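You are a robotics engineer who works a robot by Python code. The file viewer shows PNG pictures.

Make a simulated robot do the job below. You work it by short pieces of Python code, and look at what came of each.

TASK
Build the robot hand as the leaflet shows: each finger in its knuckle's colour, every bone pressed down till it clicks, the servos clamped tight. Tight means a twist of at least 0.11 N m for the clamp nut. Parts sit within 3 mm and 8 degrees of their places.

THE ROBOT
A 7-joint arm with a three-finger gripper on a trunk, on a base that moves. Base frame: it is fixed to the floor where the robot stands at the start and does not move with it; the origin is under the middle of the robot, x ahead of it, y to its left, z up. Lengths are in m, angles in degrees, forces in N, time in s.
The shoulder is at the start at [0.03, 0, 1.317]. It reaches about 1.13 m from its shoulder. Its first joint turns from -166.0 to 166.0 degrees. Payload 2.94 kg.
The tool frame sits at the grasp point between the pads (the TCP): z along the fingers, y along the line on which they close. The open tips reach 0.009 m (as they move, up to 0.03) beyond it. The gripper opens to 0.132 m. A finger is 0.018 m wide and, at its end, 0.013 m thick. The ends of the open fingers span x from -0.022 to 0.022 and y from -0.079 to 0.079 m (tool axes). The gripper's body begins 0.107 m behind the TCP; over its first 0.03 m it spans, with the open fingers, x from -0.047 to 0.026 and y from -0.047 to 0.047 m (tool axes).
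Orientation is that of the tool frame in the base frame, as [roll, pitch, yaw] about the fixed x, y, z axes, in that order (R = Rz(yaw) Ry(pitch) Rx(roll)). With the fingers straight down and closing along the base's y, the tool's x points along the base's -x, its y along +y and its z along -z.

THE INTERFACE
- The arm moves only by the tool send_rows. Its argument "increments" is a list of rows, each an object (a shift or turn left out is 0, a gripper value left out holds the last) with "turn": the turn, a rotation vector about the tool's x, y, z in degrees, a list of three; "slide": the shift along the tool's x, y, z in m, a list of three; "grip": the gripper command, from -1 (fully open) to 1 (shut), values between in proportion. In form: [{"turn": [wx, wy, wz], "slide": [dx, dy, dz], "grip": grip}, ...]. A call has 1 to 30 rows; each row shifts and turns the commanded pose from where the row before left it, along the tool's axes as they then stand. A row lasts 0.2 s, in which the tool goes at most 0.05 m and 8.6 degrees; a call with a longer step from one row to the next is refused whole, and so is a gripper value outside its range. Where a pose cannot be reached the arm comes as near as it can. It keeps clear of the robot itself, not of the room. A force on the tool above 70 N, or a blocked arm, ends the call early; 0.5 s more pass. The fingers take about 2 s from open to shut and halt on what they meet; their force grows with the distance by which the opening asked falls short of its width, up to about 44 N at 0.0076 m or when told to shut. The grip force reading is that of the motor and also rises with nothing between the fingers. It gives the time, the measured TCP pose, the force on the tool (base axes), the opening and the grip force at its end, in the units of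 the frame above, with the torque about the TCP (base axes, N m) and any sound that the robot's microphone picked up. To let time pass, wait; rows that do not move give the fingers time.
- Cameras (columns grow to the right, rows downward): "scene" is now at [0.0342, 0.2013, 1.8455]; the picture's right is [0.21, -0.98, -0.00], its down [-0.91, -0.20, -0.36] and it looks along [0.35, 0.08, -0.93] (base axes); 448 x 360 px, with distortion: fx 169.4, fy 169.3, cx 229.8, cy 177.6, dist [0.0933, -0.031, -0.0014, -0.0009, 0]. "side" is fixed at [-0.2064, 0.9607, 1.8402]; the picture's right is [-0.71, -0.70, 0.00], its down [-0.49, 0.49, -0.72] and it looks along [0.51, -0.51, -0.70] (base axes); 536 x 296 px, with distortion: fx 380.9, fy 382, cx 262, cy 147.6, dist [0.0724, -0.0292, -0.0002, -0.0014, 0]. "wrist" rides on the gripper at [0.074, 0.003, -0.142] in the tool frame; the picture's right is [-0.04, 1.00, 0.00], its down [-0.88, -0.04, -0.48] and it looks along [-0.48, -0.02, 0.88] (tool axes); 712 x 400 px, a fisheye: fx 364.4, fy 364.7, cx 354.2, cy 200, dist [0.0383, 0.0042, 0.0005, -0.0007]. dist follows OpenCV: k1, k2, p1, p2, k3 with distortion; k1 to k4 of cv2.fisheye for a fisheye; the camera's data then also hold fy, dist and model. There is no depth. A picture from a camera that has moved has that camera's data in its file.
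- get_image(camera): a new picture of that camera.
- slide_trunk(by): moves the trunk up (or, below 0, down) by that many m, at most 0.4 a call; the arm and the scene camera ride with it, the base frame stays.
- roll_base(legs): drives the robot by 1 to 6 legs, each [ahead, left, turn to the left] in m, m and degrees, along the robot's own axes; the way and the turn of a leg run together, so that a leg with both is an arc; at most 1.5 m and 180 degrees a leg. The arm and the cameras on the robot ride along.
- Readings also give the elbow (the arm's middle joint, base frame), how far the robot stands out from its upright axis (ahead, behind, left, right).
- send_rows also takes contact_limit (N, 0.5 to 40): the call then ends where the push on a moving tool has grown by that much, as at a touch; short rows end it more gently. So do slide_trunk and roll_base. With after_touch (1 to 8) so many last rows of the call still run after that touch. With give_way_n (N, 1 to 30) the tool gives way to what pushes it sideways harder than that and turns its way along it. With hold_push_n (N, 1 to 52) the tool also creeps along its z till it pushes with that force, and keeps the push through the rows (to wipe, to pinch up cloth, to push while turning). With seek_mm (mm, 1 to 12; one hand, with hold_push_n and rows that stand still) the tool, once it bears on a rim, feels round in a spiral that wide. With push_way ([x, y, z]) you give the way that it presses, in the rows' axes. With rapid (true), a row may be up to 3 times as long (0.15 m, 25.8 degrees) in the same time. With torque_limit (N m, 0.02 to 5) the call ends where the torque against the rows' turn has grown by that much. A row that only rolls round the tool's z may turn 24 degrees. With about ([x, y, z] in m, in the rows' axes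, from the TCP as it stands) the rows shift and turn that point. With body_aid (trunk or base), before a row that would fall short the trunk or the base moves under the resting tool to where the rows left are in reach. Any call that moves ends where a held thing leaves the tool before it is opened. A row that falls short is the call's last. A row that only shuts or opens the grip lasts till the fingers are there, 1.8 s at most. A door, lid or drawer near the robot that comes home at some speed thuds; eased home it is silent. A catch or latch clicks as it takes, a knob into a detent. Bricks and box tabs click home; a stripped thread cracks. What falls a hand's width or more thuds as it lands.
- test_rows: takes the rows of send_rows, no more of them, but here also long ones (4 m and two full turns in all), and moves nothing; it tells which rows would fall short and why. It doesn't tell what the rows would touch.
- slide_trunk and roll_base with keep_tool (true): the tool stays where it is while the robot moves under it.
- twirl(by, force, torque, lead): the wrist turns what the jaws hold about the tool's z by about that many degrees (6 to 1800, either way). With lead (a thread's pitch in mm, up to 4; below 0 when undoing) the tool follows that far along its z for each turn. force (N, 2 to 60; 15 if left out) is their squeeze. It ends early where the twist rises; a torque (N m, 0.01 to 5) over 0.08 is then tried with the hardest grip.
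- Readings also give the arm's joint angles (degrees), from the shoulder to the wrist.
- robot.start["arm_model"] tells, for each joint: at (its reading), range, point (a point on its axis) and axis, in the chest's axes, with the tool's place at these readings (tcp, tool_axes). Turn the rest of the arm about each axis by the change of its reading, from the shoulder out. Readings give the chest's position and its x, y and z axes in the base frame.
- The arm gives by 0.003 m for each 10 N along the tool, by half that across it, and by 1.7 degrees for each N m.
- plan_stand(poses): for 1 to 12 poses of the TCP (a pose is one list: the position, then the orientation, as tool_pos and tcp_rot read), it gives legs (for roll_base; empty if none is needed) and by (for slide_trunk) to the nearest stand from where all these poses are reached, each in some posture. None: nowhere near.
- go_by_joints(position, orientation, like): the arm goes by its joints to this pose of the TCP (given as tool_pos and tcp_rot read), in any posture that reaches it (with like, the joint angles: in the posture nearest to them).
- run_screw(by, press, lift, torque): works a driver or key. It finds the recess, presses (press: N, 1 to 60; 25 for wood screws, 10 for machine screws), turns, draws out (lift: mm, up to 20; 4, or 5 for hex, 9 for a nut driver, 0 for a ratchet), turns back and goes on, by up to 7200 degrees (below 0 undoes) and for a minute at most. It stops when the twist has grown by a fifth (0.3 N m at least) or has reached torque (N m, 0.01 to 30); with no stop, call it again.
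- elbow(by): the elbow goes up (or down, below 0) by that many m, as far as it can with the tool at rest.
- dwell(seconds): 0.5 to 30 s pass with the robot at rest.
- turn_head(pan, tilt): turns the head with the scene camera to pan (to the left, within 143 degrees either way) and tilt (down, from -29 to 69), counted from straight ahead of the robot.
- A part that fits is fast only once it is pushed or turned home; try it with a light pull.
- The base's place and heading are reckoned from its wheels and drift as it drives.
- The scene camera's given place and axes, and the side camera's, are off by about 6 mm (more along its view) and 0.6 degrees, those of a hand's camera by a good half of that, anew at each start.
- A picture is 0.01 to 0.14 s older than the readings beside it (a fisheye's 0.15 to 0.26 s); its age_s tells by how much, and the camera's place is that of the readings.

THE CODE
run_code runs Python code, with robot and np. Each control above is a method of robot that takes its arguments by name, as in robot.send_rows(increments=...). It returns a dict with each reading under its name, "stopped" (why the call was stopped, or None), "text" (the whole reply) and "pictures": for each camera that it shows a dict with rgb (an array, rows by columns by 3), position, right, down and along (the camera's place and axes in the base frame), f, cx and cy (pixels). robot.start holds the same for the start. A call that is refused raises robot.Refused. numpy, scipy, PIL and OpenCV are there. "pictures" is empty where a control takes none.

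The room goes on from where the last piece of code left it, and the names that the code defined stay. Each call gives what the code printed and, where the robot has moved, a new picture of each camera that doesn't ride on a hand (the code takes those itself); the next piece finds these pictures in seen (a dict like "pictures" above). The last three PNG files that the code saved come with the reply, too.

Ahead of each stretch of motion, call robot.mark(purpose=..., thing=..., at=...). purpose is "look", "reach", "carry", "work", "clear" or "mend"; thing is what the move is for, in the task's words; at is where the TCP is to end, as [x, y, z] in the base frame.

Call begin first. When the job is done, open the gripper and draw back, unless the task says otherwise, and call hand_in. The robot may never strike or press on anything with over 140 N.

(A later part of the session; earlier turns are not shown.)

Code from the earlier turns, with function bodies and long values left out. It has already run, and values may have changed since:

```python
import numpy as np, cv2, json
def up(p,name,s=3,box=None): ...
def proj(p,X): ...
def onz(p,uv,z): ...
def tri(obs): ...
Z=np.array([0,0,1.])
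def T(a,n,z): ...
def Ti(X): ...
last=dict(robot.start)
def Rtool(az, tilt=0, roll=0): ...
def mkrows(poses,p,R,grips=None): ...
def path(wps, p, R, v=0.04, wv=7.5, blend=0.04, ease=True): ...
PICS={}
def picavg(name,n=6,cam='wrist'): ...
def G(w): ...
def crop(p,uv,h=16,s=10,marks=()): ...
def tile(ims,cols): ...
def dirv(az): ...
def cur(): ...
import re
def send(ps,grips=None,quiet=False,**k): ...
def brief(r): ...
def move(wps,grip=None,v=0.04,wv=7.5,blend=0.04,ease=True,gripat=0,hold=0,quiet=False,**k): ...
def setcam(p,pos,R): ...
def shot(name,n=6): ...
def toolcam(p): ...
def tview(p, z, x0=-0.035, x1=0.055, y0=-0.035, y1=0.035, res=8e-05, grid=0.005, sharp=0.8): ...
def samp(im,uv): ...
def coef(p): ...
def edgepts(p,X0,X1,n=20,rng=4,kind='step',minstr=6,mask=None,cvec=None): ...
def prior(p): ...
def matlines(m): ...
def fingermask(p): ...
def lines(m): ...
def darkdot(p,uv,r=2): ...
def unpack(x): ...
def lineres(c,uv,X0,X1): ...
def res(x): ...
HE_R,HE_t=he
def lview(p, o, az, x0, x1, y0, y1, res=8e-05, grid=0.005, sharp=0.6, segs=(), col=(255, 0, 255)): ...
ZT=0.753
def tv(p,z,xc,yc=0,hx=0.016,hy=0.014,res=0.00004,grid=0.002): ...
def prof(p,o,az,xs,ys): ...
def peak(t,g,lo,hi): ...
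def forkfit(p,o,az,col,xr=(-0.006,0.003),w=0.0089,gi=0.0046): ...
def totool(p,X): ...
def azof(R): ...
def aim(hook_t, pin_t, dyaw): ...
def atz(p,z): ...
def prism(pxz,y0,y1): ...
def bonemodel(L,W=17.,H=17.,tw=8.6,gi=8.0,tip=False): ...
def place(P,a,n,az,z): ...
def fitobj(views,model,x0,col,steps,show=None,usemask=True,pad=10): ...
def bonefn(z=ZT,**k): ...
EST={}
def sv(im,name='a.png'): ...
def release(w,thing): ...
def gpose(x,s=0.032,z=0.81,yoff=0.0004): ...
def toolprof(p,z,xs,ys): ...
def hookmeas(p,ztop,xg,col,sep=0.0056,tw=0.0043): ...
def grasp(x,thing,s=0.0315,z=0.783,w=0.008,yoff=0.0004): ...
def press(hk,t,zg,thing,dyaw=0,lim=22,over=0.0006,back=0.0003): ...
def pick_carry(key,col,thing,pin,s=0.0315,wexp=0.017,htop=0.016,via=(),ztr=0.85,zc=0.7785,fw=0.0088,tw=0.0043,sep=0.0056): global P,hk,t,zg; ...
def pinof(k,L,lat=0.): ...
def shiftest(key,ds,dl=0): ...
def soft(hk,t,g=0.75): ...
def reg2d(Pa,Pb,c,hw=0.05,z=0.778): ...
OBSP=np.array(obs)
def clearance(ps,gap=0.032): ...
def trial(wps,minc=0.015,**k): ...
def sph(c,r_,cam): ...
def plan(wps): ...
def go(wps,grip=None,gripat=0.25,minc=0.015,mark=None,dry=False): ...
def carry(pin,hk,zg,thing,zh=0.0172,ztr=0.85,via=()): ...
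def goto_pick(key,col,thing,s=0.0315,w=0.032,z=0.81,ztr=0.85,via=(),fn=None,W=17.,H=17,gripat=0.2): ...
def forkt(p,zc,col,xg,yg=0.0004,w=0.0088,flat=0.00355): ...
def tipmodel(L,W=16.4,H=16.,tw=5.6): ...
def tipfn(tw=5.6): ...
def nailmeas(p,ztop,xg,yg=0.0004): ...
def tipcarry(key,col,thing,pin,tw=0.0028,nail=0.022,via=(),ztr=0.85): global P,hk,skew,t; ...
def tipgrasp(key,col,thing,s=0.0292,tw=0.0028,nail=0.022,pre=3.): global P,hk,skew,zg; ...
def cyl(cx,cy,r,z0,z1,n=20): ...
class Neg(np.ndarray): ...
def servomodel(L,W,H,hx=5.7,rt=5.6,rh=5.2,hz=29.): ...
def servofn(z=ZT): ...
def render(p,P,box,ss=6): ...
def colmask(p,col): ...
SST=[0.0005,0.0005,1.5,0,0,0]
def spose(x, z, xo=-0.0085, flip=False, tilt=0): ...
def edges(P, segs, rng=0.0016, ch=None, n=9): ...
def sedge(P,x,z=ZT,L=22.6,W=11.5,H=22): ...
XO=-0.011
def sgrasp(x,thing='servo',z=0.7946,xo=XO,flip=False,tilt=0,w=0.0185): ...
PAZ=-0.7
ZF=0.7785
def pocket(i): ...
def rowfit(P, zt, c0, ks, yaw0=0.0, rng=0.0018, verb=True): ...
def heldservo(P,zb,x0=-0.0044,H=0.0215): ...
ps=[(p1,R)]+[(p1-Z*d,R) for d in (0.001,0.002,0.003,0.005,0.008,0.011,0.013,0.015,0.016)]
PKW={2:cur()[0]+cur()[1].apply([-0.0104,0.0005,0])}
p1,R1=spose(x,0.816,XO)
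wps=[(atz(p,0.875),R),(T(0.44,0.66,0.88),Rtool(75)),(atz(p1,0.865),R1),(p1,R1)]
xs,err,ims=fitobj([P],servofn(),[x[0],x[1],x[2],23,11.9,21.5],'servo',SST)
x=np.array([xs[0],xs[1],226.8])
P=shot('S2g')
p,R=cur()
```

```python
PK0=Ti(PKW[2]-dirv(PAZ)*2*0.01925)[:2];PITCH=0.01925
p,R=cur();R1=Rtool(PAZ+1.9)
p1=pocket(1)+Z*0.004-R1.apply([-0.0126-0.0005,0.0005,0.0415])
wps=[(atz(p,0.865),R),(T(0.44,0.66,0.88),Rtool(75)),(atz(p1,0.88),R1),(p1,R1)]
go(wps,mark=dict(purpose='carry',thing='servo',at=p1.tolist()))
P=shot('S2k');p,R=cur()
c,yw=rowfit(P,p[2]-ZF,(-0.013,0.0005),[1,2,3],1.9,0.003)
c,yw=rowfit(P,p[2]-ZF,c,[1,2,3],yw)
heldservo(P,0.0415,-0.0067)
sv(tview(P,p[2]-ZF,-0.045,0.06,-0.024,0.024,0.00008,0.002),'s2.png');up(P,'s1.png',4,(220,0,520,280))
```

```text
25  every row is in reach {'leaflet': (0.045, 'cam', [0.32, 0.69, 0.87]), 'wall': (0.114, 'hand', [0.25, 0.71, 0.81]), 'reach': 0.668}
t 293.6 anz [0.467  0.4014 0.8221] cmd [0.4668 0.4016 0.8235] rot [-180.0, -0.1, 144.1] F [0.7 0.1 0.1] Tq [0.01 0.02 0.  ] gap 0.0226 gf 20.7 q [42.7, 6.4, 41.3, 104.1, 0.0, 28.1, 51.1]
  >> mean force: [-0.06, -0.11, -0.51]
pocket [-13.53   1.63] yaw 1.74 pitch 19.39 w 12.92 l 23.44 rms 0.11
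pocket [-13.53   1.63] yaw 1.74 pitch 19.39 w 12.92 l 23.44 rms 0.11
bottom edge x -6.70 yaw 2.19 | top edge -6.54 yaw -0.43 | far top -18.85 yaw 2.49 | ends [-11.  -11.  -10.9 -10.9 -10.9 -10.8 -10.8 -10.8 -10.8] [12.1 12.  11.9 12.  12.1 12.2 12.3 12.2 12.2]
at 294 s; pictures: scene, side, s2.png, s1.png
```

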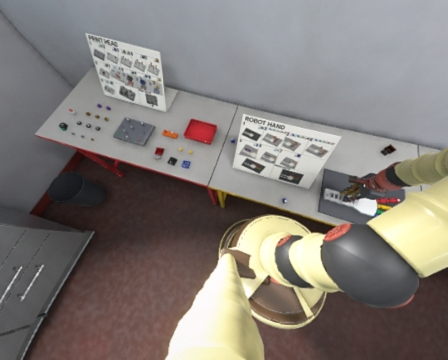

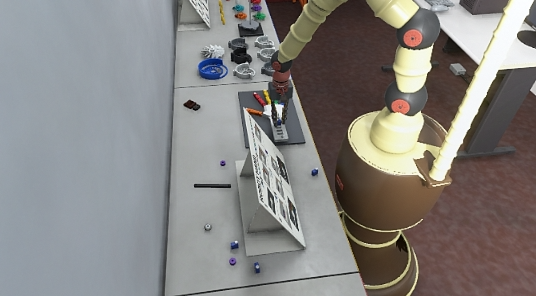

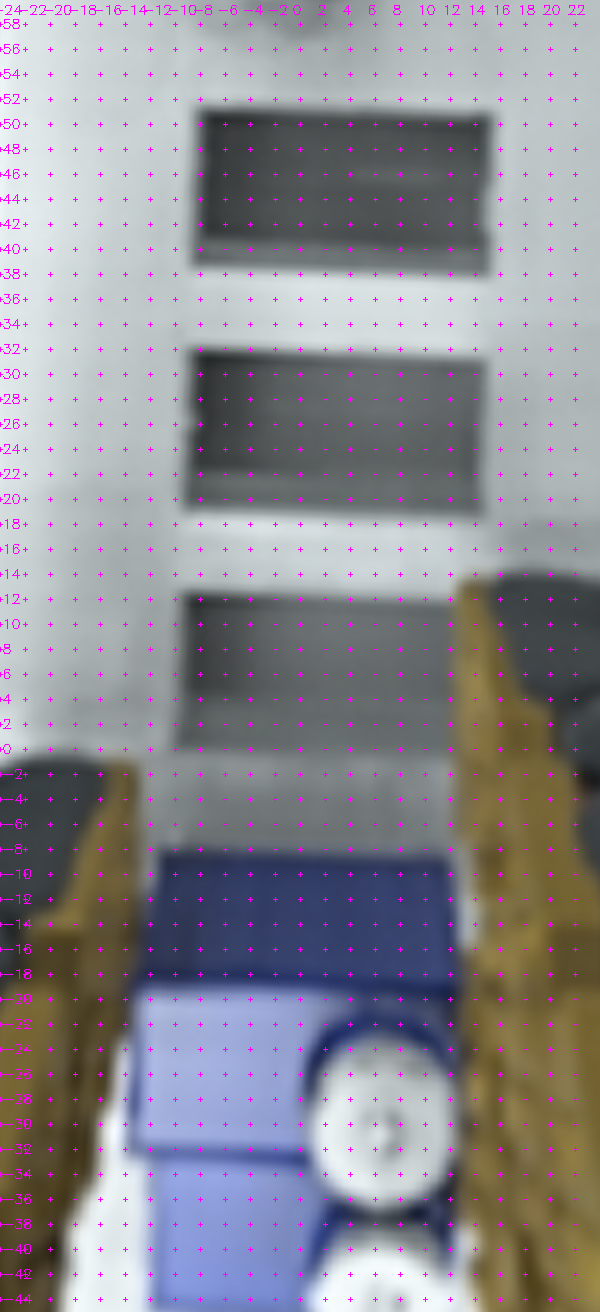

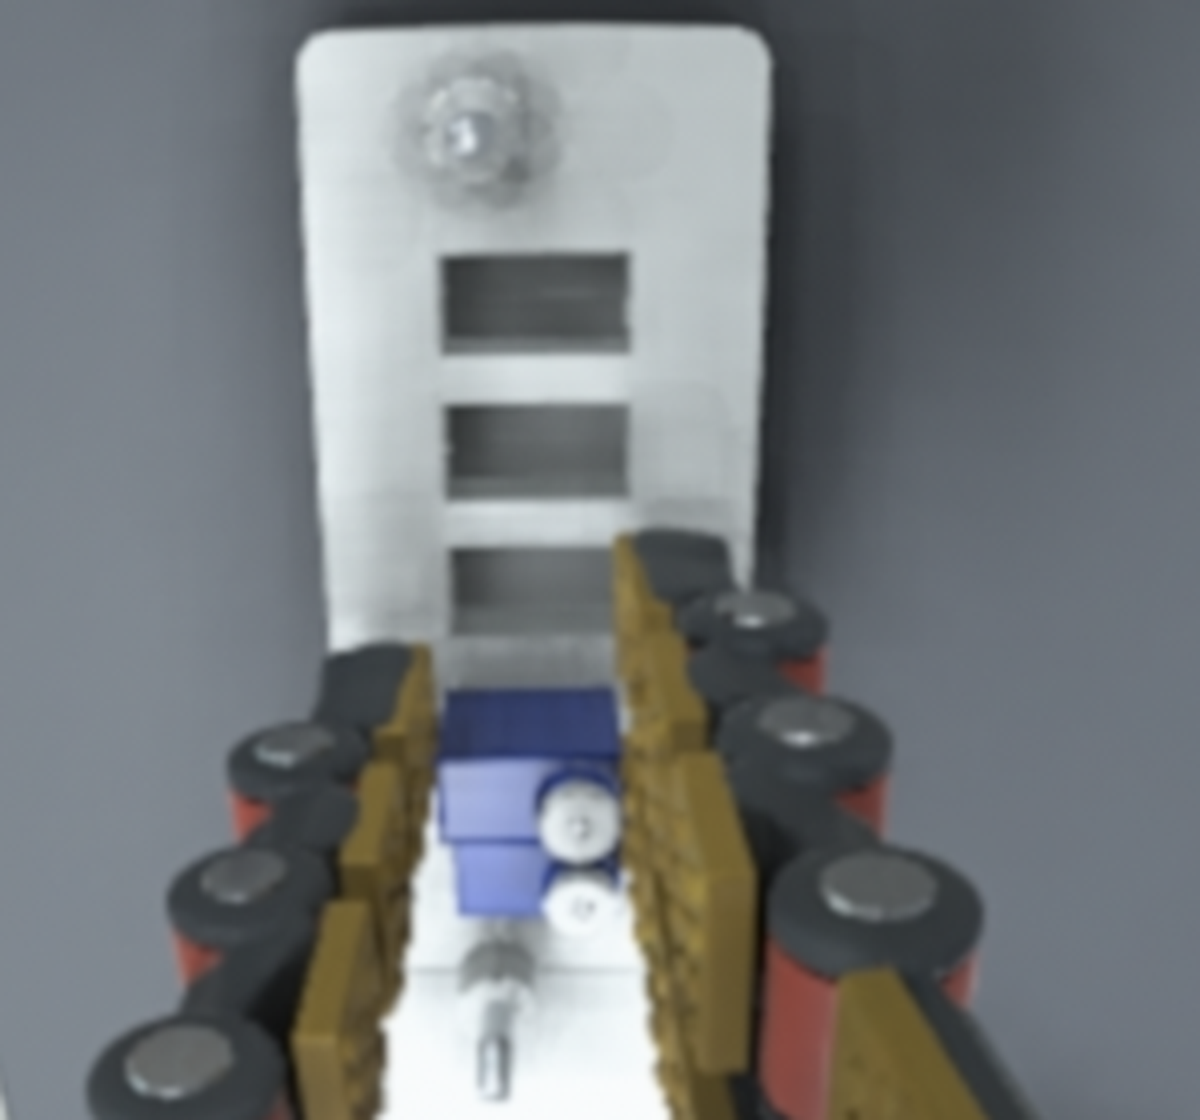

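```python
def rowfit2(P,c0,ks,yaw0,pitch=19.3):
    p,R=cur();zt=p[2]-ZF
    import io,contextlib
    s=io.StringIO()
    with contextlib.redirect_stdout(s): c,yw=rowfit(P,zt,c0,ks,yaw0,0.003,False);c,yw=rowfit(P,zt,c,ks,yw)
    t=s.getvalue();pm=float(re.search(r'pitch ([\d.]+)',t).group(1));k=pitch/pm
    c2=HE_t[:2]+(c-HE_t[:2])*k;z2=HE_t[2]+(zt-HE_t[2])*k
    print(t.strip(),'-> scaled',(c2*1e3).round(2),'z %.1f (kin %.1f)'%(z2*1e3,zt*1e3))
    return c2,yw,z2
p,R=cur()
R1=Rtool(azof(R)+0.3)
p1=p+R.apply([-0.0003,0.0006,0.0018])
robot.mark(purpose='carry',thing='servo',at=(p1-Z*0.012).tolist())
send([(p1,R1)]*3)
P=shot('S2k2')
c,yw,zt=rowfit2(P,(-0.013,0.0005),[1,2,3],2)
heldservo(P,0.0415,-0.0067)
sv(tview(P,0.0415,-0.03,0.04,-0.024,0.024,0.00006,0.002),'s2.png')
```

```text
t 294.9 anz [0.4672 0.4018 0.8196] cmd [0.4671 0.4021 0.8212] rot [-179.9, 0.0, 144.0] F [ 0.2 -0.6 -0.6] Tq [-0.01 -0.03 -0.02] gap 0.0226 gf 20.0 q [42.5, 6.6, 41.3, 103.9, 0.0, 28.0, 51.3]
  >> mean force: [-0.03, 0.08, -0.33]
pocket [-12.72   0.07] yaw 2.21 pitch 19.37 w 12.91 l 23.56 rms 0.09 -> scaled [-12.41   0.09] z 42.0 (kin 42.7)
bottom edge x -6.19 yaw -0.11 | top edge -6.51 yaw -0.61 | far top -19.46 yaw 1.20 | ends [-11.2 -11.1 -11.  -10.9 -10.9 -10.8 -10.8 -10.8 -10.8] [11.9 11.9 11.8 11.8 11.7 11.7 11.7 12.3 12.4]
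at 295 s; pictures: scene, side, s2.png
```

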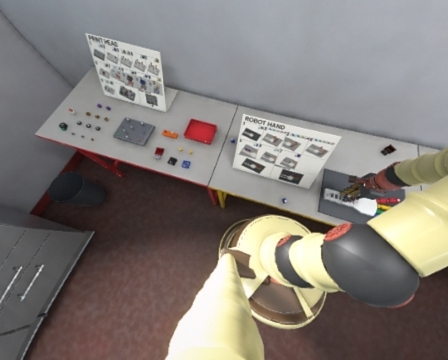

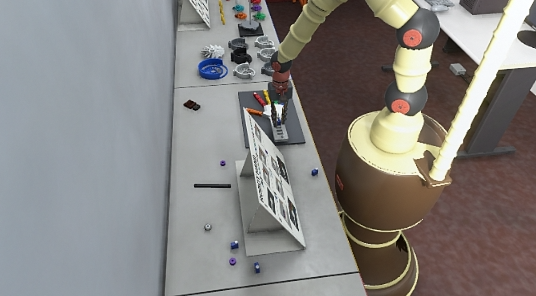

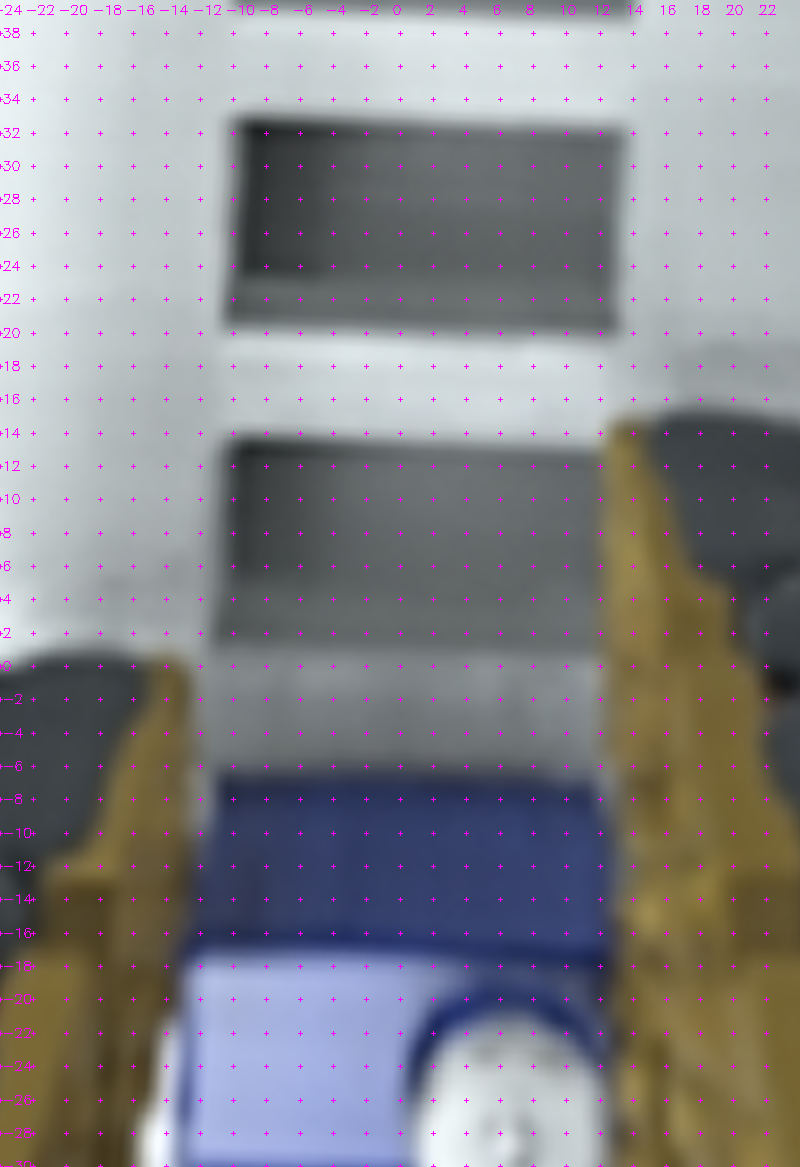

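```python
def sink(dx,dy,depth):
    p,R=cur();p1=p+R.apply([dx,dy,0.0]);p1[2]=p[2]
    ds=[0.001,0.002,0.0035,0.0055,0.008]+list(np.arange(depth-0.002,depth+0.0026,0.0015))
    ds=sorted(set(round(d,4) for d in ds if d>0))
    return send([(p1,R)]+[(p1-Z*d,R) for d in ds],contact_limit=4)
r=sink(0.0,-0.00025,0.0122)
P=shot('S2q');p,R=cur()
c,yw,zt=rowfit2(P,(-0.013,0.0005),[1,2,3],2)
up(P,'s1.png',4,(220,0,520,280))
```

```text
t 297.5 anz [0.4674 0.4027 0.8105] cmd [0.4671 0.4019 0.8105] rot [-179.9, 0.0, 143.9] F [ 0.8  0.4 -0.1] Tq [0.04 0.01 0.  ] gap 0.0226 gf 20.2 q [42.6, 7.6, 41.9, 103.5, 0.0, 26.7, 51.2]
  >> stopped in row 10: the force on the tool changed by as much as was asked; the commanded pose now lies on the row's line, as far along as the tool got
pocket [-12.87   0.62] yaw 1.56 pitch 19.27 w 12.91 l 23.19 rms 0.15 -> scaled [-13.01   0.62] z 32.3 (kin 32.0)
at 298 s; pictures: scene, side, s1.png
```

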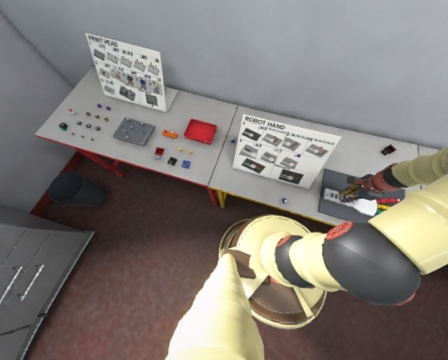

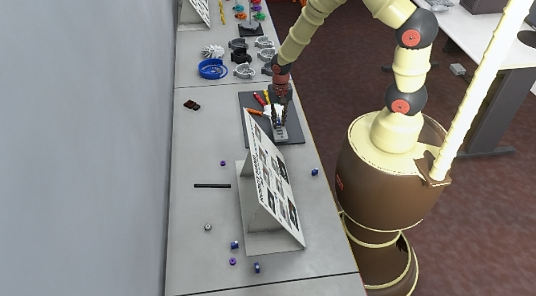

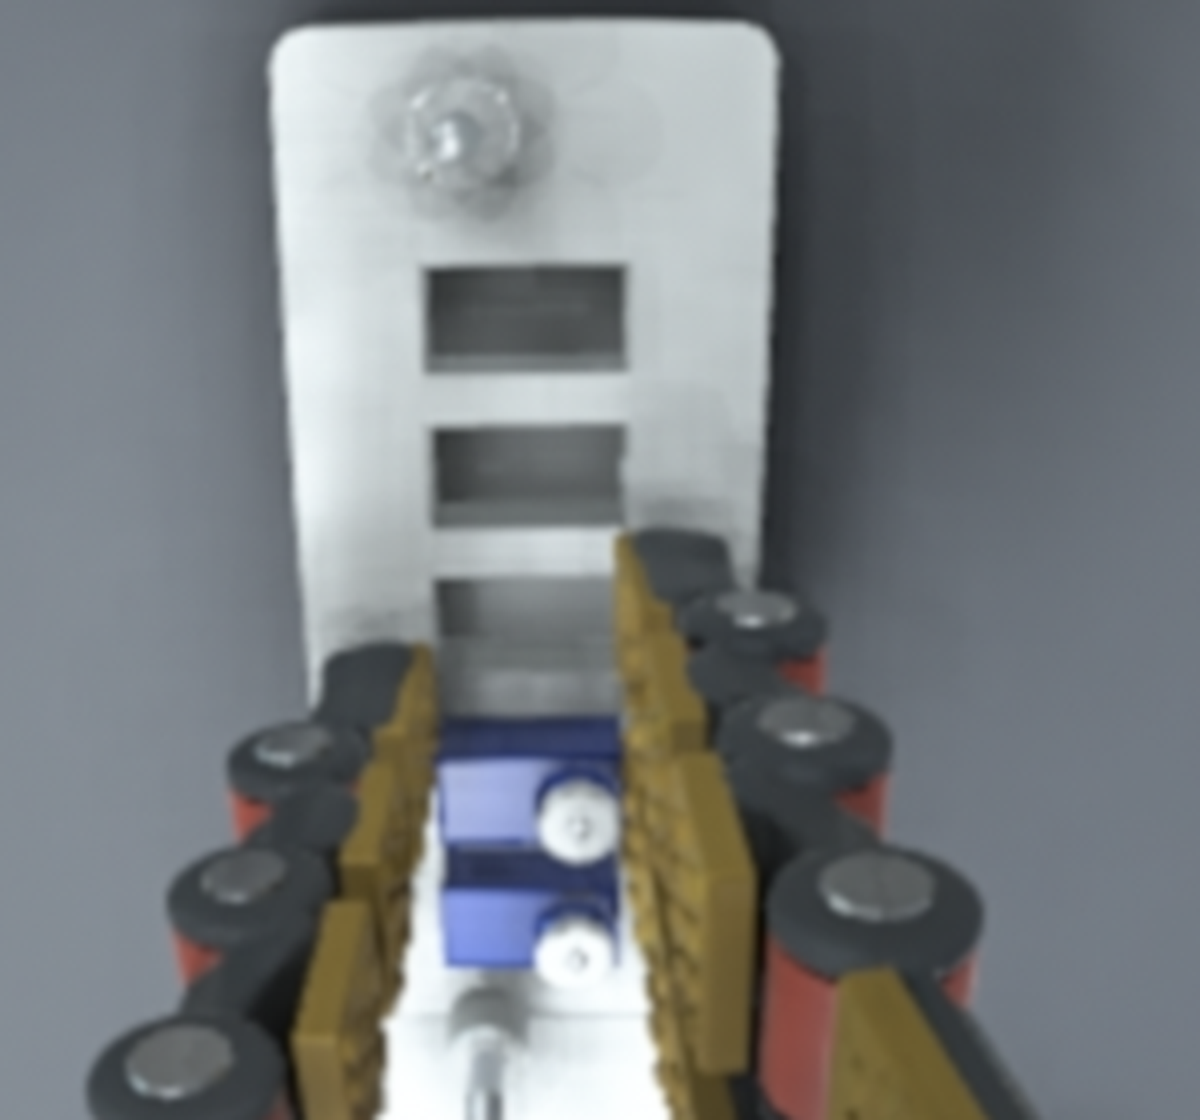

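```python
ps=picavg('scene_b',6,'scene');pd=picavg('side_b',6,'side')
cor=T(-0.115,0.557,1.024);cor2=T(-0.115,0.417,ZT);s4=T(-0.157,0.572,ZT+0.029)+dirv(190)*0.0057;s3=T(-0.0694,0.6327,ZT+0.029)+dirv(274)*0.0057
ims=[]
for P_ in(ps,pd):
    for X in(cor,cor2,s4,s3):
        uv=proj(P_,X)[0];print(uv.round(1));ims.append(crop(P_,uv,14,14,[(uv,(255,0,255))]))
sv(tile(ims,4),'s1.png')
sv(tile([PICS[k]['rgb'] for k in('blueMh','redMh','blueTh','redTh')],2),'s2.png')
print(OBSP.shape,np.array([Ti(q) for q in OBSP]).min(0),np.array([Ti(q) for q in OBSP]).max(0))
```

```text
[242.8 112.4]
[232.7 166.4]
[232.6 139. ]
[250.7 135.1]
[259.9 202. ]
[303.4 249.9]
[257.7 265.2]
[236.3 240.6]
(1892, 3) [-0.118  0.417  0.757] [0.312 0.595 1.024]
at 298 s; pictures: s1.png, s2.png
```

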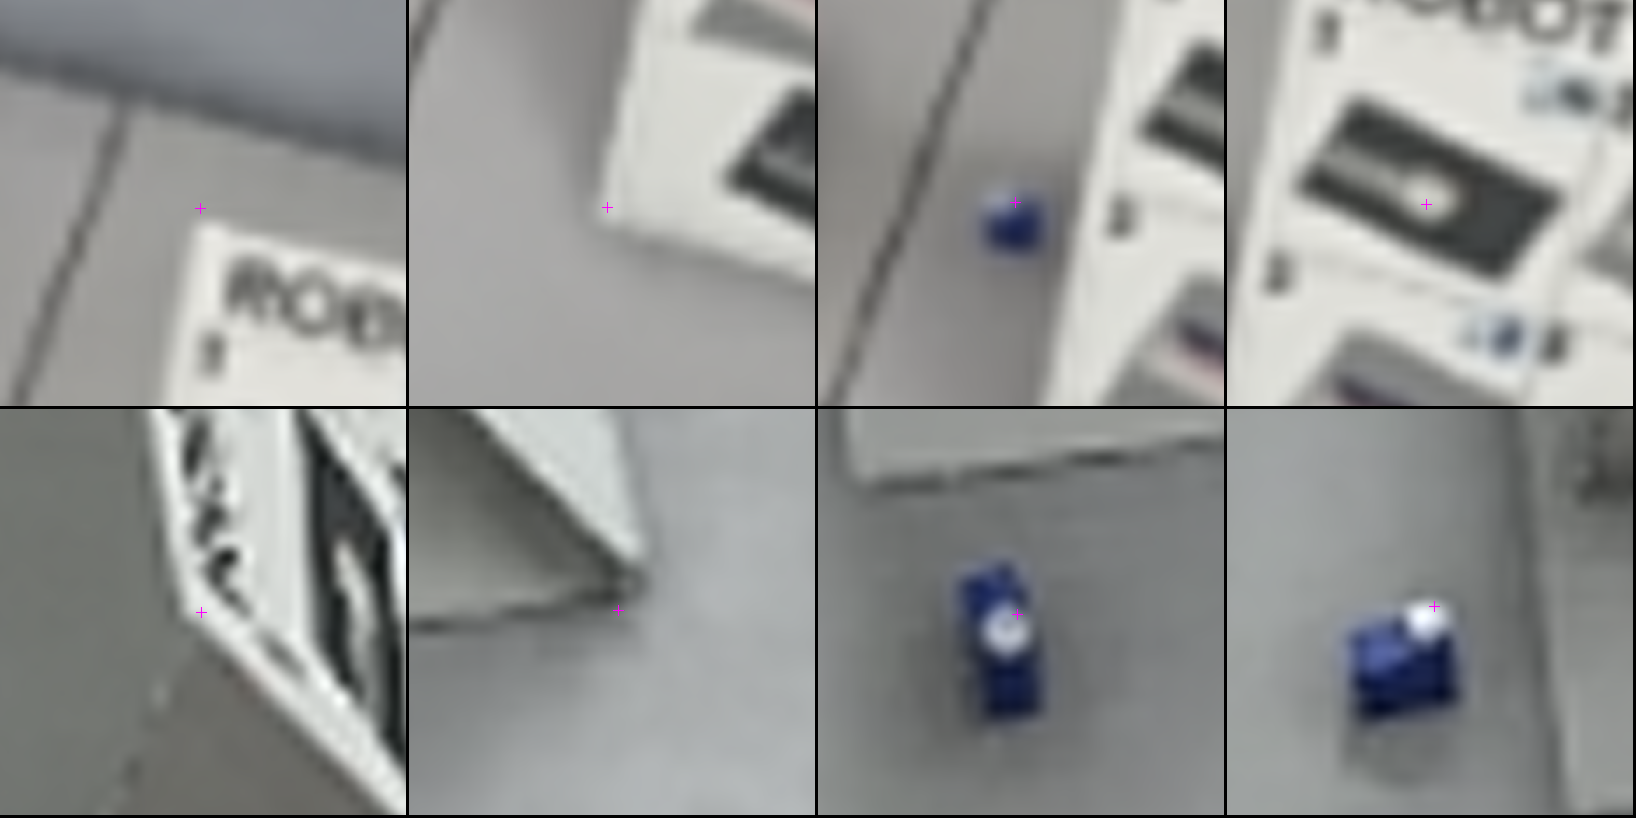

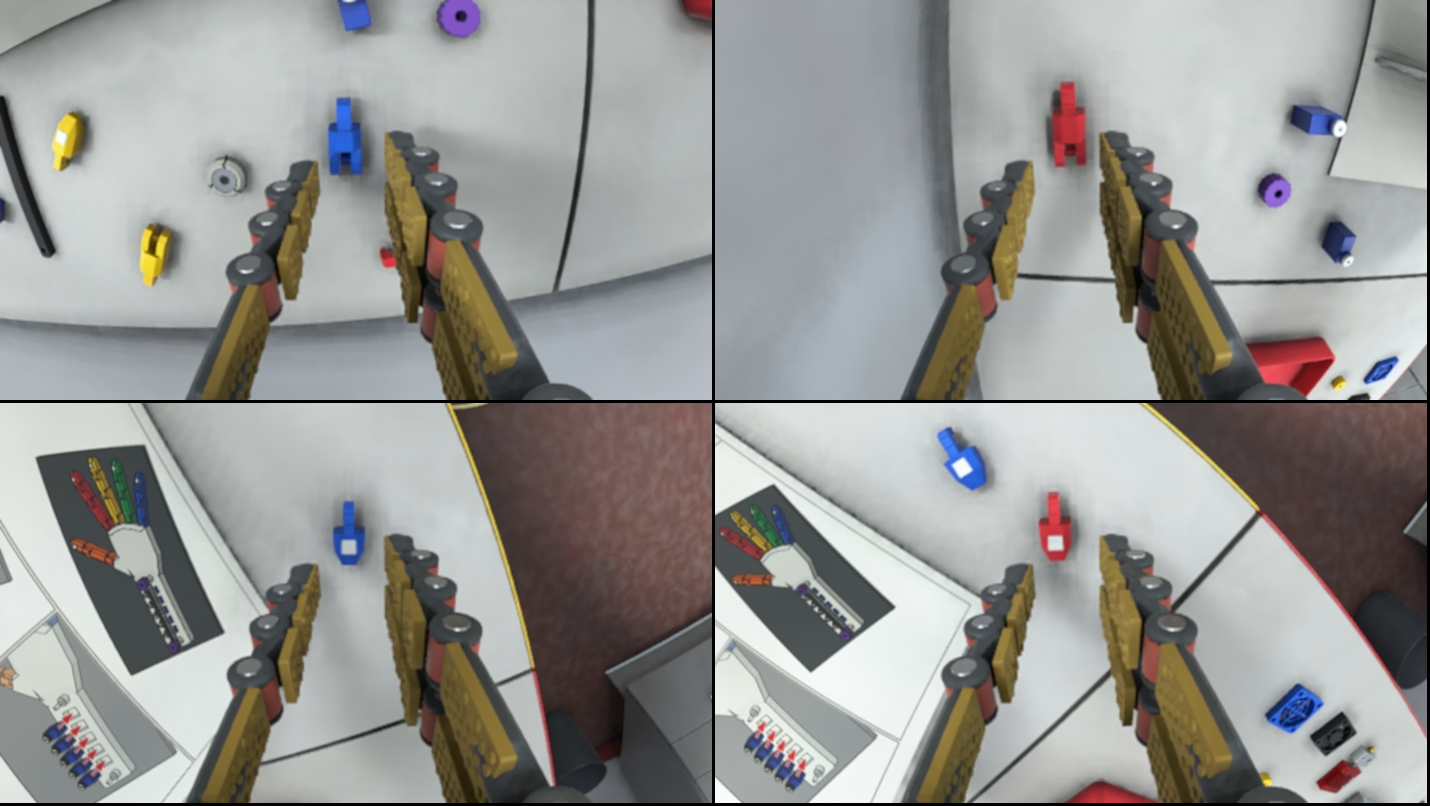

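```python
Pr=PICS['redMh']
print('foot corner',Ti(onz(Pr,np.array([[1331-715,175.]]),ZT+0.002)[0]),Ti(onz(Pr,np.array([[1426-715,188.]]),ZT+0.002)[0]))
for k in('redMh','S2h'):
    for s in('S3','S4'):
        try:
            xs_,err,ims=fitobj([PICS[k]],servofn(),[*EST[s][:3],23,11.9,21.5],'servo',SST,pad=6);print(k,s,xs_,err)
        except Exception as e: print(k,s,e)
def cuv(P_,X,px,py,h=14,s=14):
    uv=proj(P_,X)[0];return np.array([round(uv[0])-h+(px+.5)/s-.5,round(uv[1])-h+(py+.5)/s-.5])
c_s=cuv(ps,cor,196,222);c_d=cuv(pd,cor,186,612-409);h_s=cuv(ps,s4,1000-818,197);h_d=cuv(pd,s4,1006-818,630-409)
Xc,e1=tri([(ps,c_s[None]),(pd,c_d[None])]);Xh,e2=tri([(ps,h_s[None]),(pd,h_d[None])]);print(Ti(Xc),e1,Ti(Xh),e2,Ti(s4))
x4=np.array([-0.157,0.572,190.]);x3=np.array([-0.0694,0.6327,274.]);x5=np.array([0.1996,0.3038,-50.])
for t in(0,5,8,12):
    print(t,clearance([spose(x4,0.7946,0.0065,True,t)],0.036))
for t in(0,-5,5):
    print('S3',t,clearance([spose(x3,0.7946,-0.0115,False,t)],0.036))
```

```text
foot corner [-0.1072  0.597   0.755 ] [-0.1071  0.4778  0.755 ]
redMh S3 [ -0.0695   0.6327 276.0628  23.      11.9     21.5   ] 0.07399088976705046
redMh S4 [ -0.1561   0.5715 191.5373  23.      11.9     21.5   ] 0.10033255693105395
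S2h S3 [ -0.0783   0.6371 317.8151  23.      11.9     21.5   ] 0.1411231497406487
S2h S4 [ -0.1633   0.574  190.1328  23.      11.9     21.5   ] 0.10292852897049952
[-0.1141  0.5578  1.0198] [0.0026, 0.0026] [-0.1681  0.5725  0.783 ] [0.0019, 0.0019] [-0.1626  0.571   0.782 ]
0 {'leaflet': (-0.012, 'hand', [-0.16, 0.57, 0.79]), 'wall': (0.202, 'cam', [-0.16, 0.57, 0.79]), 'reach': 0.631}
5 {'leaflet': (-0.001, 'hand', [-0.16, 0.57, 0.8]), 'wall': (0.187, 'cam', [-0.16, 0.57, 0.8]), 'reach': 0.654}
8 {'leaflet': (0.009, 'hand', [-0.16, 0.57, 0.8]), 'wall': (0.178, 'cam', [-0.16, 0.57, 0.8]), 'reach': 0.669}
12 {'leaflet': (0.023, 'hand', [-0.16, 0.57, 0.8]), 'wall': (0.167, 'cam', [-0.16, 0.57, 0.8]), 'reach': 0.688}
S3 0 {'leaflet': (0.001, 'finger', [-0.06, 0.63, 0.79]), 'wall': (0.186, 'finger', [-0.06, 0.63, 0.79]), 'reach': 0.645}
S3 -5 {'leaflet': (0.002, 'finger', [-0.06, 0.63, 0.8]), 'wall': (0.186, 'finger', [-0.06, 0.63, 0.8]), 'reach': 0.653}
S3 5 {'leaflet': (0.0, 'finger', [-0.06, 0.63, 0.79]), 'wall': (0.185, 'finger', [-0.06, 0.63, 0.79]), 'reach': 0.637}
at 298 s; pictures: none, as the robot has not moved
```

```python
O=np.array([Ti(q) for q in OBSP]);O[:,0]=np.maximum(O[:,0],-0.110)
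OBSP_all=OBSP.copy()
keep=~((O[:,2]<0.76)&(O[:,1]>0.45))
OBSP=np.array([T(*q) for q in O[keep]])
PKW[1]=cur()[0]+cur()[1].apply([-0.0129,0.0006,0]);print(Ti(PKW[1]))
p,R=cur()
p1,R1=spose(x5,0.816,0.0085,True)
wps=[(atz(p,0.875),R),(T(0.33,0.345,0.875),Rtool(22)),(atz(p1,0.86),R1),(p1,R1)]
go(wps,dry=True)
p2,R2=spose(x5,0.7946,0.0085,True)
go(wps+[(p2,R2)],dry=True)
for t in(5,7): print(t,clearance([spose(x4,0.7946,0.0085,True,t)],0.036))
print('S3',clearance([spose(x3,0.7946,-0.0115,False,0)],0.036))
# wrist angle along the way, from a planar model
def q6of(p):
    sh=np.array(last['chest position'])+np.array(last['chest axes']).T@np.array([0.0247,0,0]);d=p+Z*0.268-sh;D_=np.linalg.norm(d)
    el=np.arcsin(d[2]/D_)+np.arccos((D_**2+0.415**2-0.43**2)/(2*D_*0.415));h=np.hypot(*d[:2])
    return round(np.degrees(np.arctan2(h-0.415*np.cos(el),0.415*np.sin(el)-d[2])),1),round(180-np.degrees(np.arccos((0.415**2+0.43**2-D_**2)/(2*0.415*0.43))),1)
print(q6of(p),q6of(p1),q6of(p2),last['joint angles'])
```

```text
[0.48   0.4028 0.8105]
13  every row is in reach {'leaflet': (0.059, 'finger', [0.35, 0.35, 0.87]), 'wall': (0.42, 'finger', [0.47, 0.4, 0.83]), 'reach': 0.454}
14  every row is in reach {'leaflet': (0.06, 'finger', [0.36, 0.36, 0.87]), 'wall': (0.42, 'finger', [0.47, 0.4, 0.83]), 'reach': 0.454}
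5 {'leaflet': (0.005, 'hand', [-0.16, 0.57, 0.8]), 'wall': (0.189, 'cam', [-0.16, 0.57, 0.8]), 'reach': 0.653}
7 {'leaflet': (0.01, 'hand', [-0.16, 0.57, 0.8]), 'wall': (0.183, 'cam', [-0.16, 0.57, 0.8]), 'reach': 0.662}
S3 {'leaflet': (0.001, 'finger', [-0.06, 0.63, 0.79]), 'wall': (0.186, 'finger', [-0.06, 0.63, 0.79]), 'reach': 0.645}
(np.float64(32.1), np.float64(114.9)) (np.float64(19.3), np.float64(142.9)) (np.float64(14.9), np.float64(142.7)) [42.6, 7.6, 41.9, 103.5, 0.0, 26.7, 51.2]
at 298 s; pictures: scene, side
```

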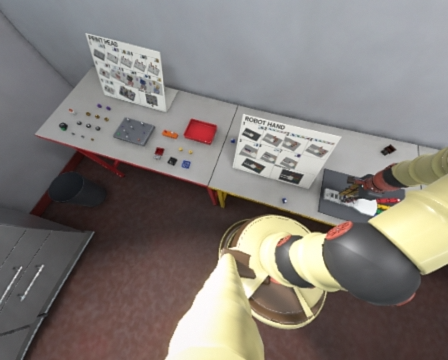

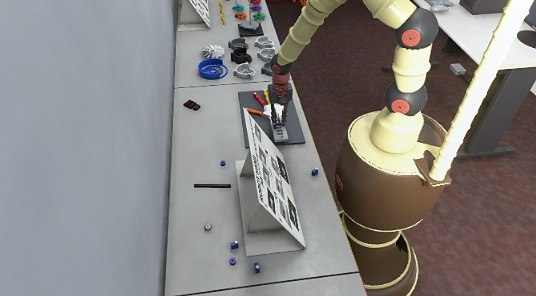

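```python
release(0.029,'servo')
go(wps,grip=G(0.036),gripat=0.35,mark=dict(purpose='reach',thing='servo',at=p1.tolist()))
P=shot('S5h');up(P,'s1.png',2.5)
xs,err,ims=fitobj([P],servofn(),[*x5,23,11.9,21.5],'servo',SST,pad=14);print(xs,err);sv(ims[0],'s2.png')
for o in sedge(P,xs,ZT,23,11.9,21.5): print((o*1e3).round(2))
```

```text
13  every row is in reach {'leaflet': (0.059, 'finger', [0.35, 0.35, 0.87]), 'wall': (0.42, 'finger', [0.47, 0.4, 0.83]), 'reach': 0.454}
t 301.6 anz [0.2051 0.3091 0.8158] cmd [0.2061 0.309  0.8159] rot [179.9, -0.1, -177.2] F [0.  0.  0.1] Tq [ 0.01 -0.    0.01] gap 0.036 gf 0.1 q [8.8, -13.0, 48.5, 128.8, 0.4, 15.6, 46.0]
  >> mean force: [0.31, -0.27, -0.17]
[  0.2055   0.3089 -63.3417  23.      11.9     21.5   ] 0.05980819389510946
[-0.18 -0.01 -0.02 -0.21 -0.02 -0.3   0.1  -0.2   0.13]
[-0.06 -0.07 -0.19 -0.24 -0.16 -0.07 -0.12 -0.26 -0.34]
[-0.21  0.06  0.12  0.01 -0.1  -0.22 -0.23  0.22  0.23]
[ 0.02 -0.17 -0.05  0.1  -0.13 -0.16  0.05  0.17 -0.22]
[-0.1  -0.04  0.03 -0.13  0.01 -0.12 -0.39 -0.34 -0.26]
[ 0.29  0.2   0.11  0.09  0.09 -0.   -0.12 -0.26 -0.33]
at 302 s; pictures: scene, side, s1.png, s2.png
```

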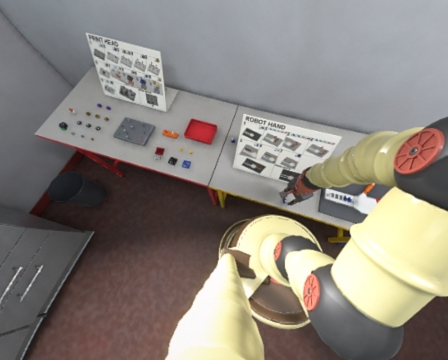

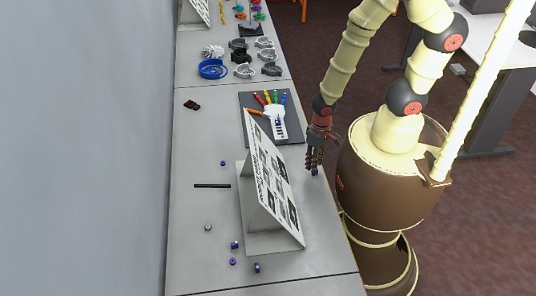

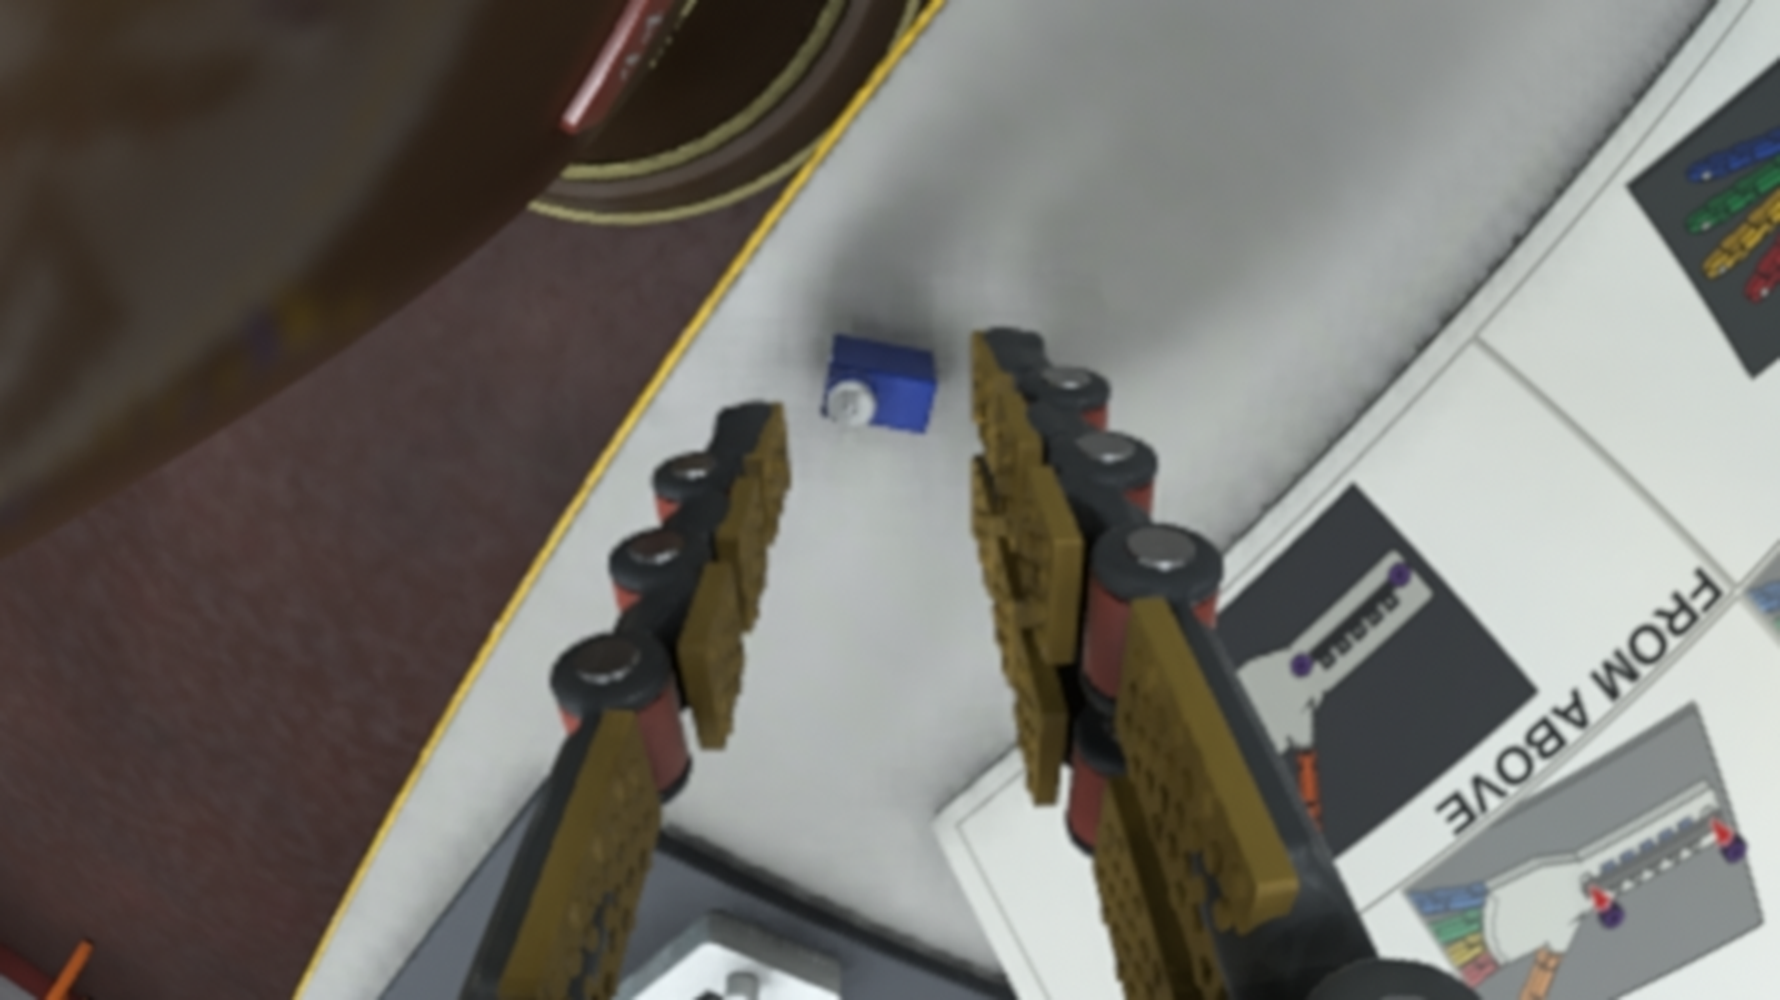

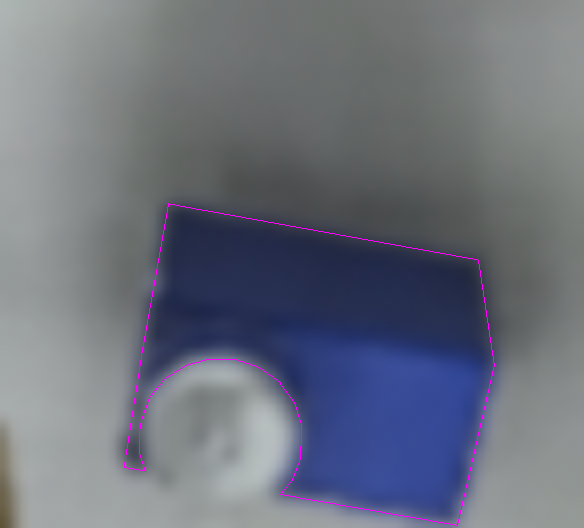

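```python
def sgrasp(x,thing='servo',z=0.7946,xo=XO,flip=False,tilt=0,w=0.0185):
    p1,R1=spose(x,z,xo,flip,tilt);p,R=cur();zt=R1.apply([0,0,1.]);pa=p1-zt*((p[2]-0.004-p1[2])/-zt[2])
    robot.mark(purpose='reach',thing=thing,at=p1.tolist())
    ps=path([(pa,R1)],p,R,v=0.012,wv=7.5,ease=False)+path([(p1,R1)],pa,R1,v=0.012);n=len(ps)
    t_=robot.test_rows(increments=mkrows(ps,p,R))['text']
    if not t_.startswith('every row'): raise Exception(t_)
    return send(ps+[ps[-1]]*3,[None]*(n+1)+[G(w),None])
x=xs[:3].copy();EST['S5'][:3]=x
sgrasp(x,xo=0.0078,flip=True)
P=shot('S5g');p,R=cur()
sv(tile([tview(P,z,-0.015,0.03,-0.022,0.022,0.00006,0.002) for z in (p[2]-ZT,p[2]-ZT-0.0215)],2),'s2.png')
heldservo(P,0.0415,0.0138)
```

```text
t 304.4 anz [0.2123 0.313  0.7934] cmd [0.2126 0.3123 0.7943] rot [-179.9, 0.0, 169.7] F [0.8 0.4 0.2] Tq [ 0.01 -0.01 -0.02] gap 0.0235 gf 20.8 q [9.7, -10.0, 50.9, 126.6, -0.1, 12.6, 58.4]
  >> mean force: [-0.17, -0.06, 0.14]
bottom edge x 12.77 yaw 0.59 | top edge 12.28 yaw 2.41 | far top 0.75 yaw -0.49 | ends [-11.2 -11.2 -11.2 -11.1 -11.1 -11.1 -11.  -11.  -11. ] [12.2 12.1 12.1 12.  12.  12.  12.1 12.2 12.2]
at 304 s; pictures: scene, side, s2.png
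```

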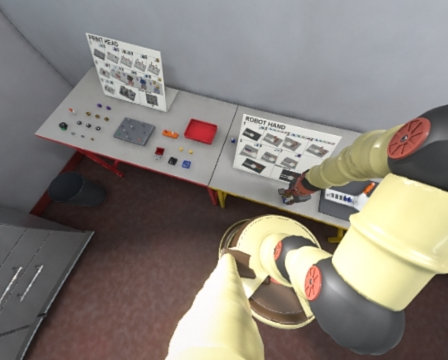

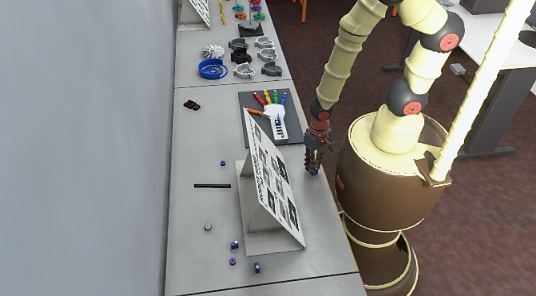

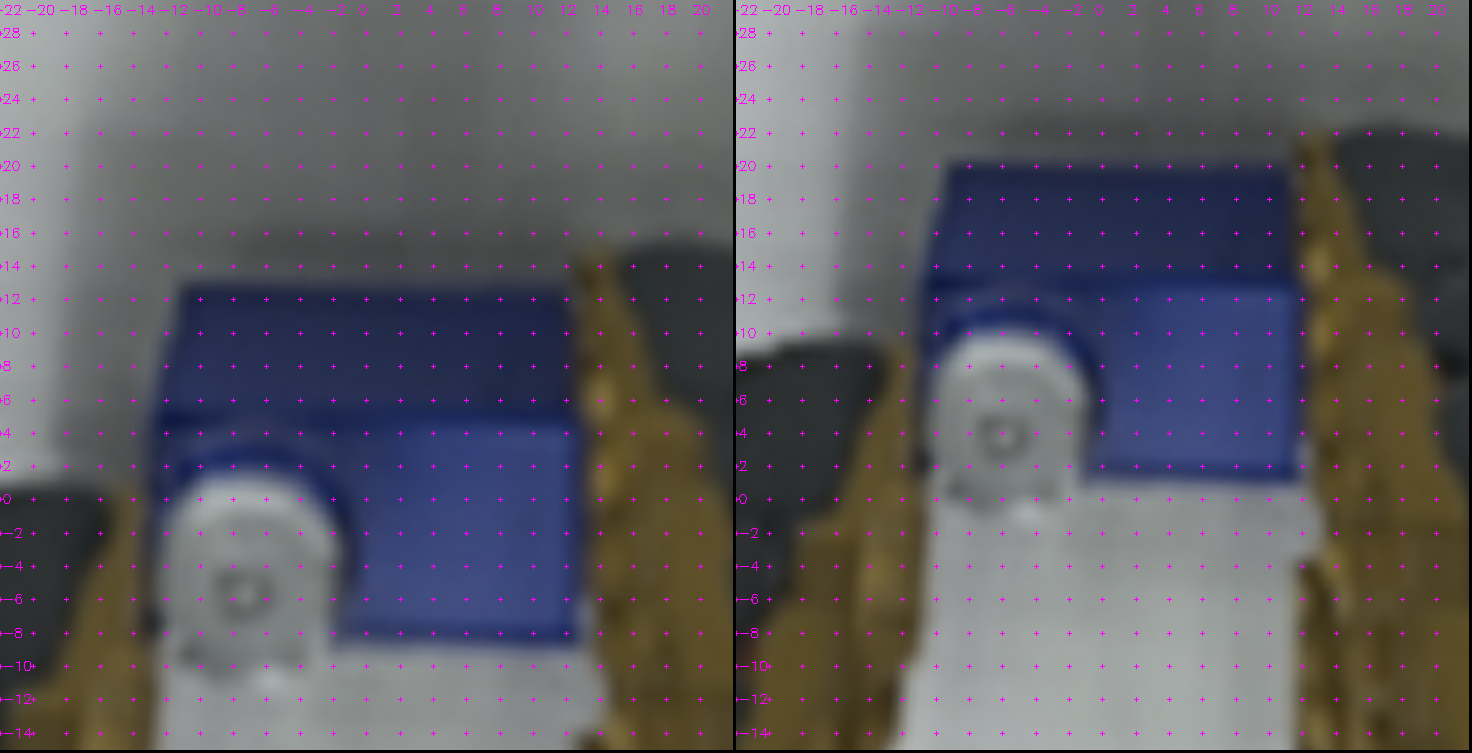

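```python
PK0=Ti((PKW[2]-dirv(PAZ)*2*PITCH+PKW[1]-dirv(PAZ)*PITCH)/2)[:2];print(PK0)
p,R=cur();R1=Rtool(PAZ+180+0.7)
p1=pocket(0)+Z*0.0045-R1.apply([0.00685+0.0007,0.0005,0.041])
wps=[(atz(p,0.87),R),(T(0.35,0.355,0.885),Rtool(105)),(atz(p1,0.88),R1),(p1,R1)]
go(wps,mark=dict(purpose='carry',thing='servo',at=p1.tolist()))
P=shot('S5k');p,R=cur()
sv(tile([tview(P,z,-0.06,0.06,-0.034,0.034,0.00009,0.004) for z in(p[2]-ZF,p[2]-ZF-0.011)],2),'s2.png');up(P,'s1.png',4,(220,0,520,280))
heldservo(P,0.041,0.0129)
```

```text
[0.4606 0.4029]
27  every row is in reach {'leaflet': (0.064, 'finger', [0.21, 0.31, 0.81]), 'wall': (0.419, 'finger', [0.45, 0.4, 0.82]), 'reach': 0.449}
t 310.7 anz [0.4534 0.4032 0.8243] cmd [0.4532 0.4033 0.8241] rot [-179.7, -0.3, -37.3] F [ 0.2 -0.2 -0.5] Tq [-0.01 -0.04 -0.02] gap 0.0235 gf 20.6 q [41.0, 6.0, 40.5, 106.0, 0.1, 26.9, -125.9]
  >> mean force: [-0.04, 0.2, -0.19]
bottom edge x 12.46 yaw 3.75 | top edge 13.91 yaw -20.26 | far top 2.14 yaw -4.79 | ends [-11.2 -11.2 -11.2 -11.1 -11.1 -11.  -11.  -11.  -11. ] [12.5 12.4 12.4 12.4 12.4 12.4 12.4 12.4 12.3]
at 311 s; pictures: scene, side, s2.png, s1.png
```

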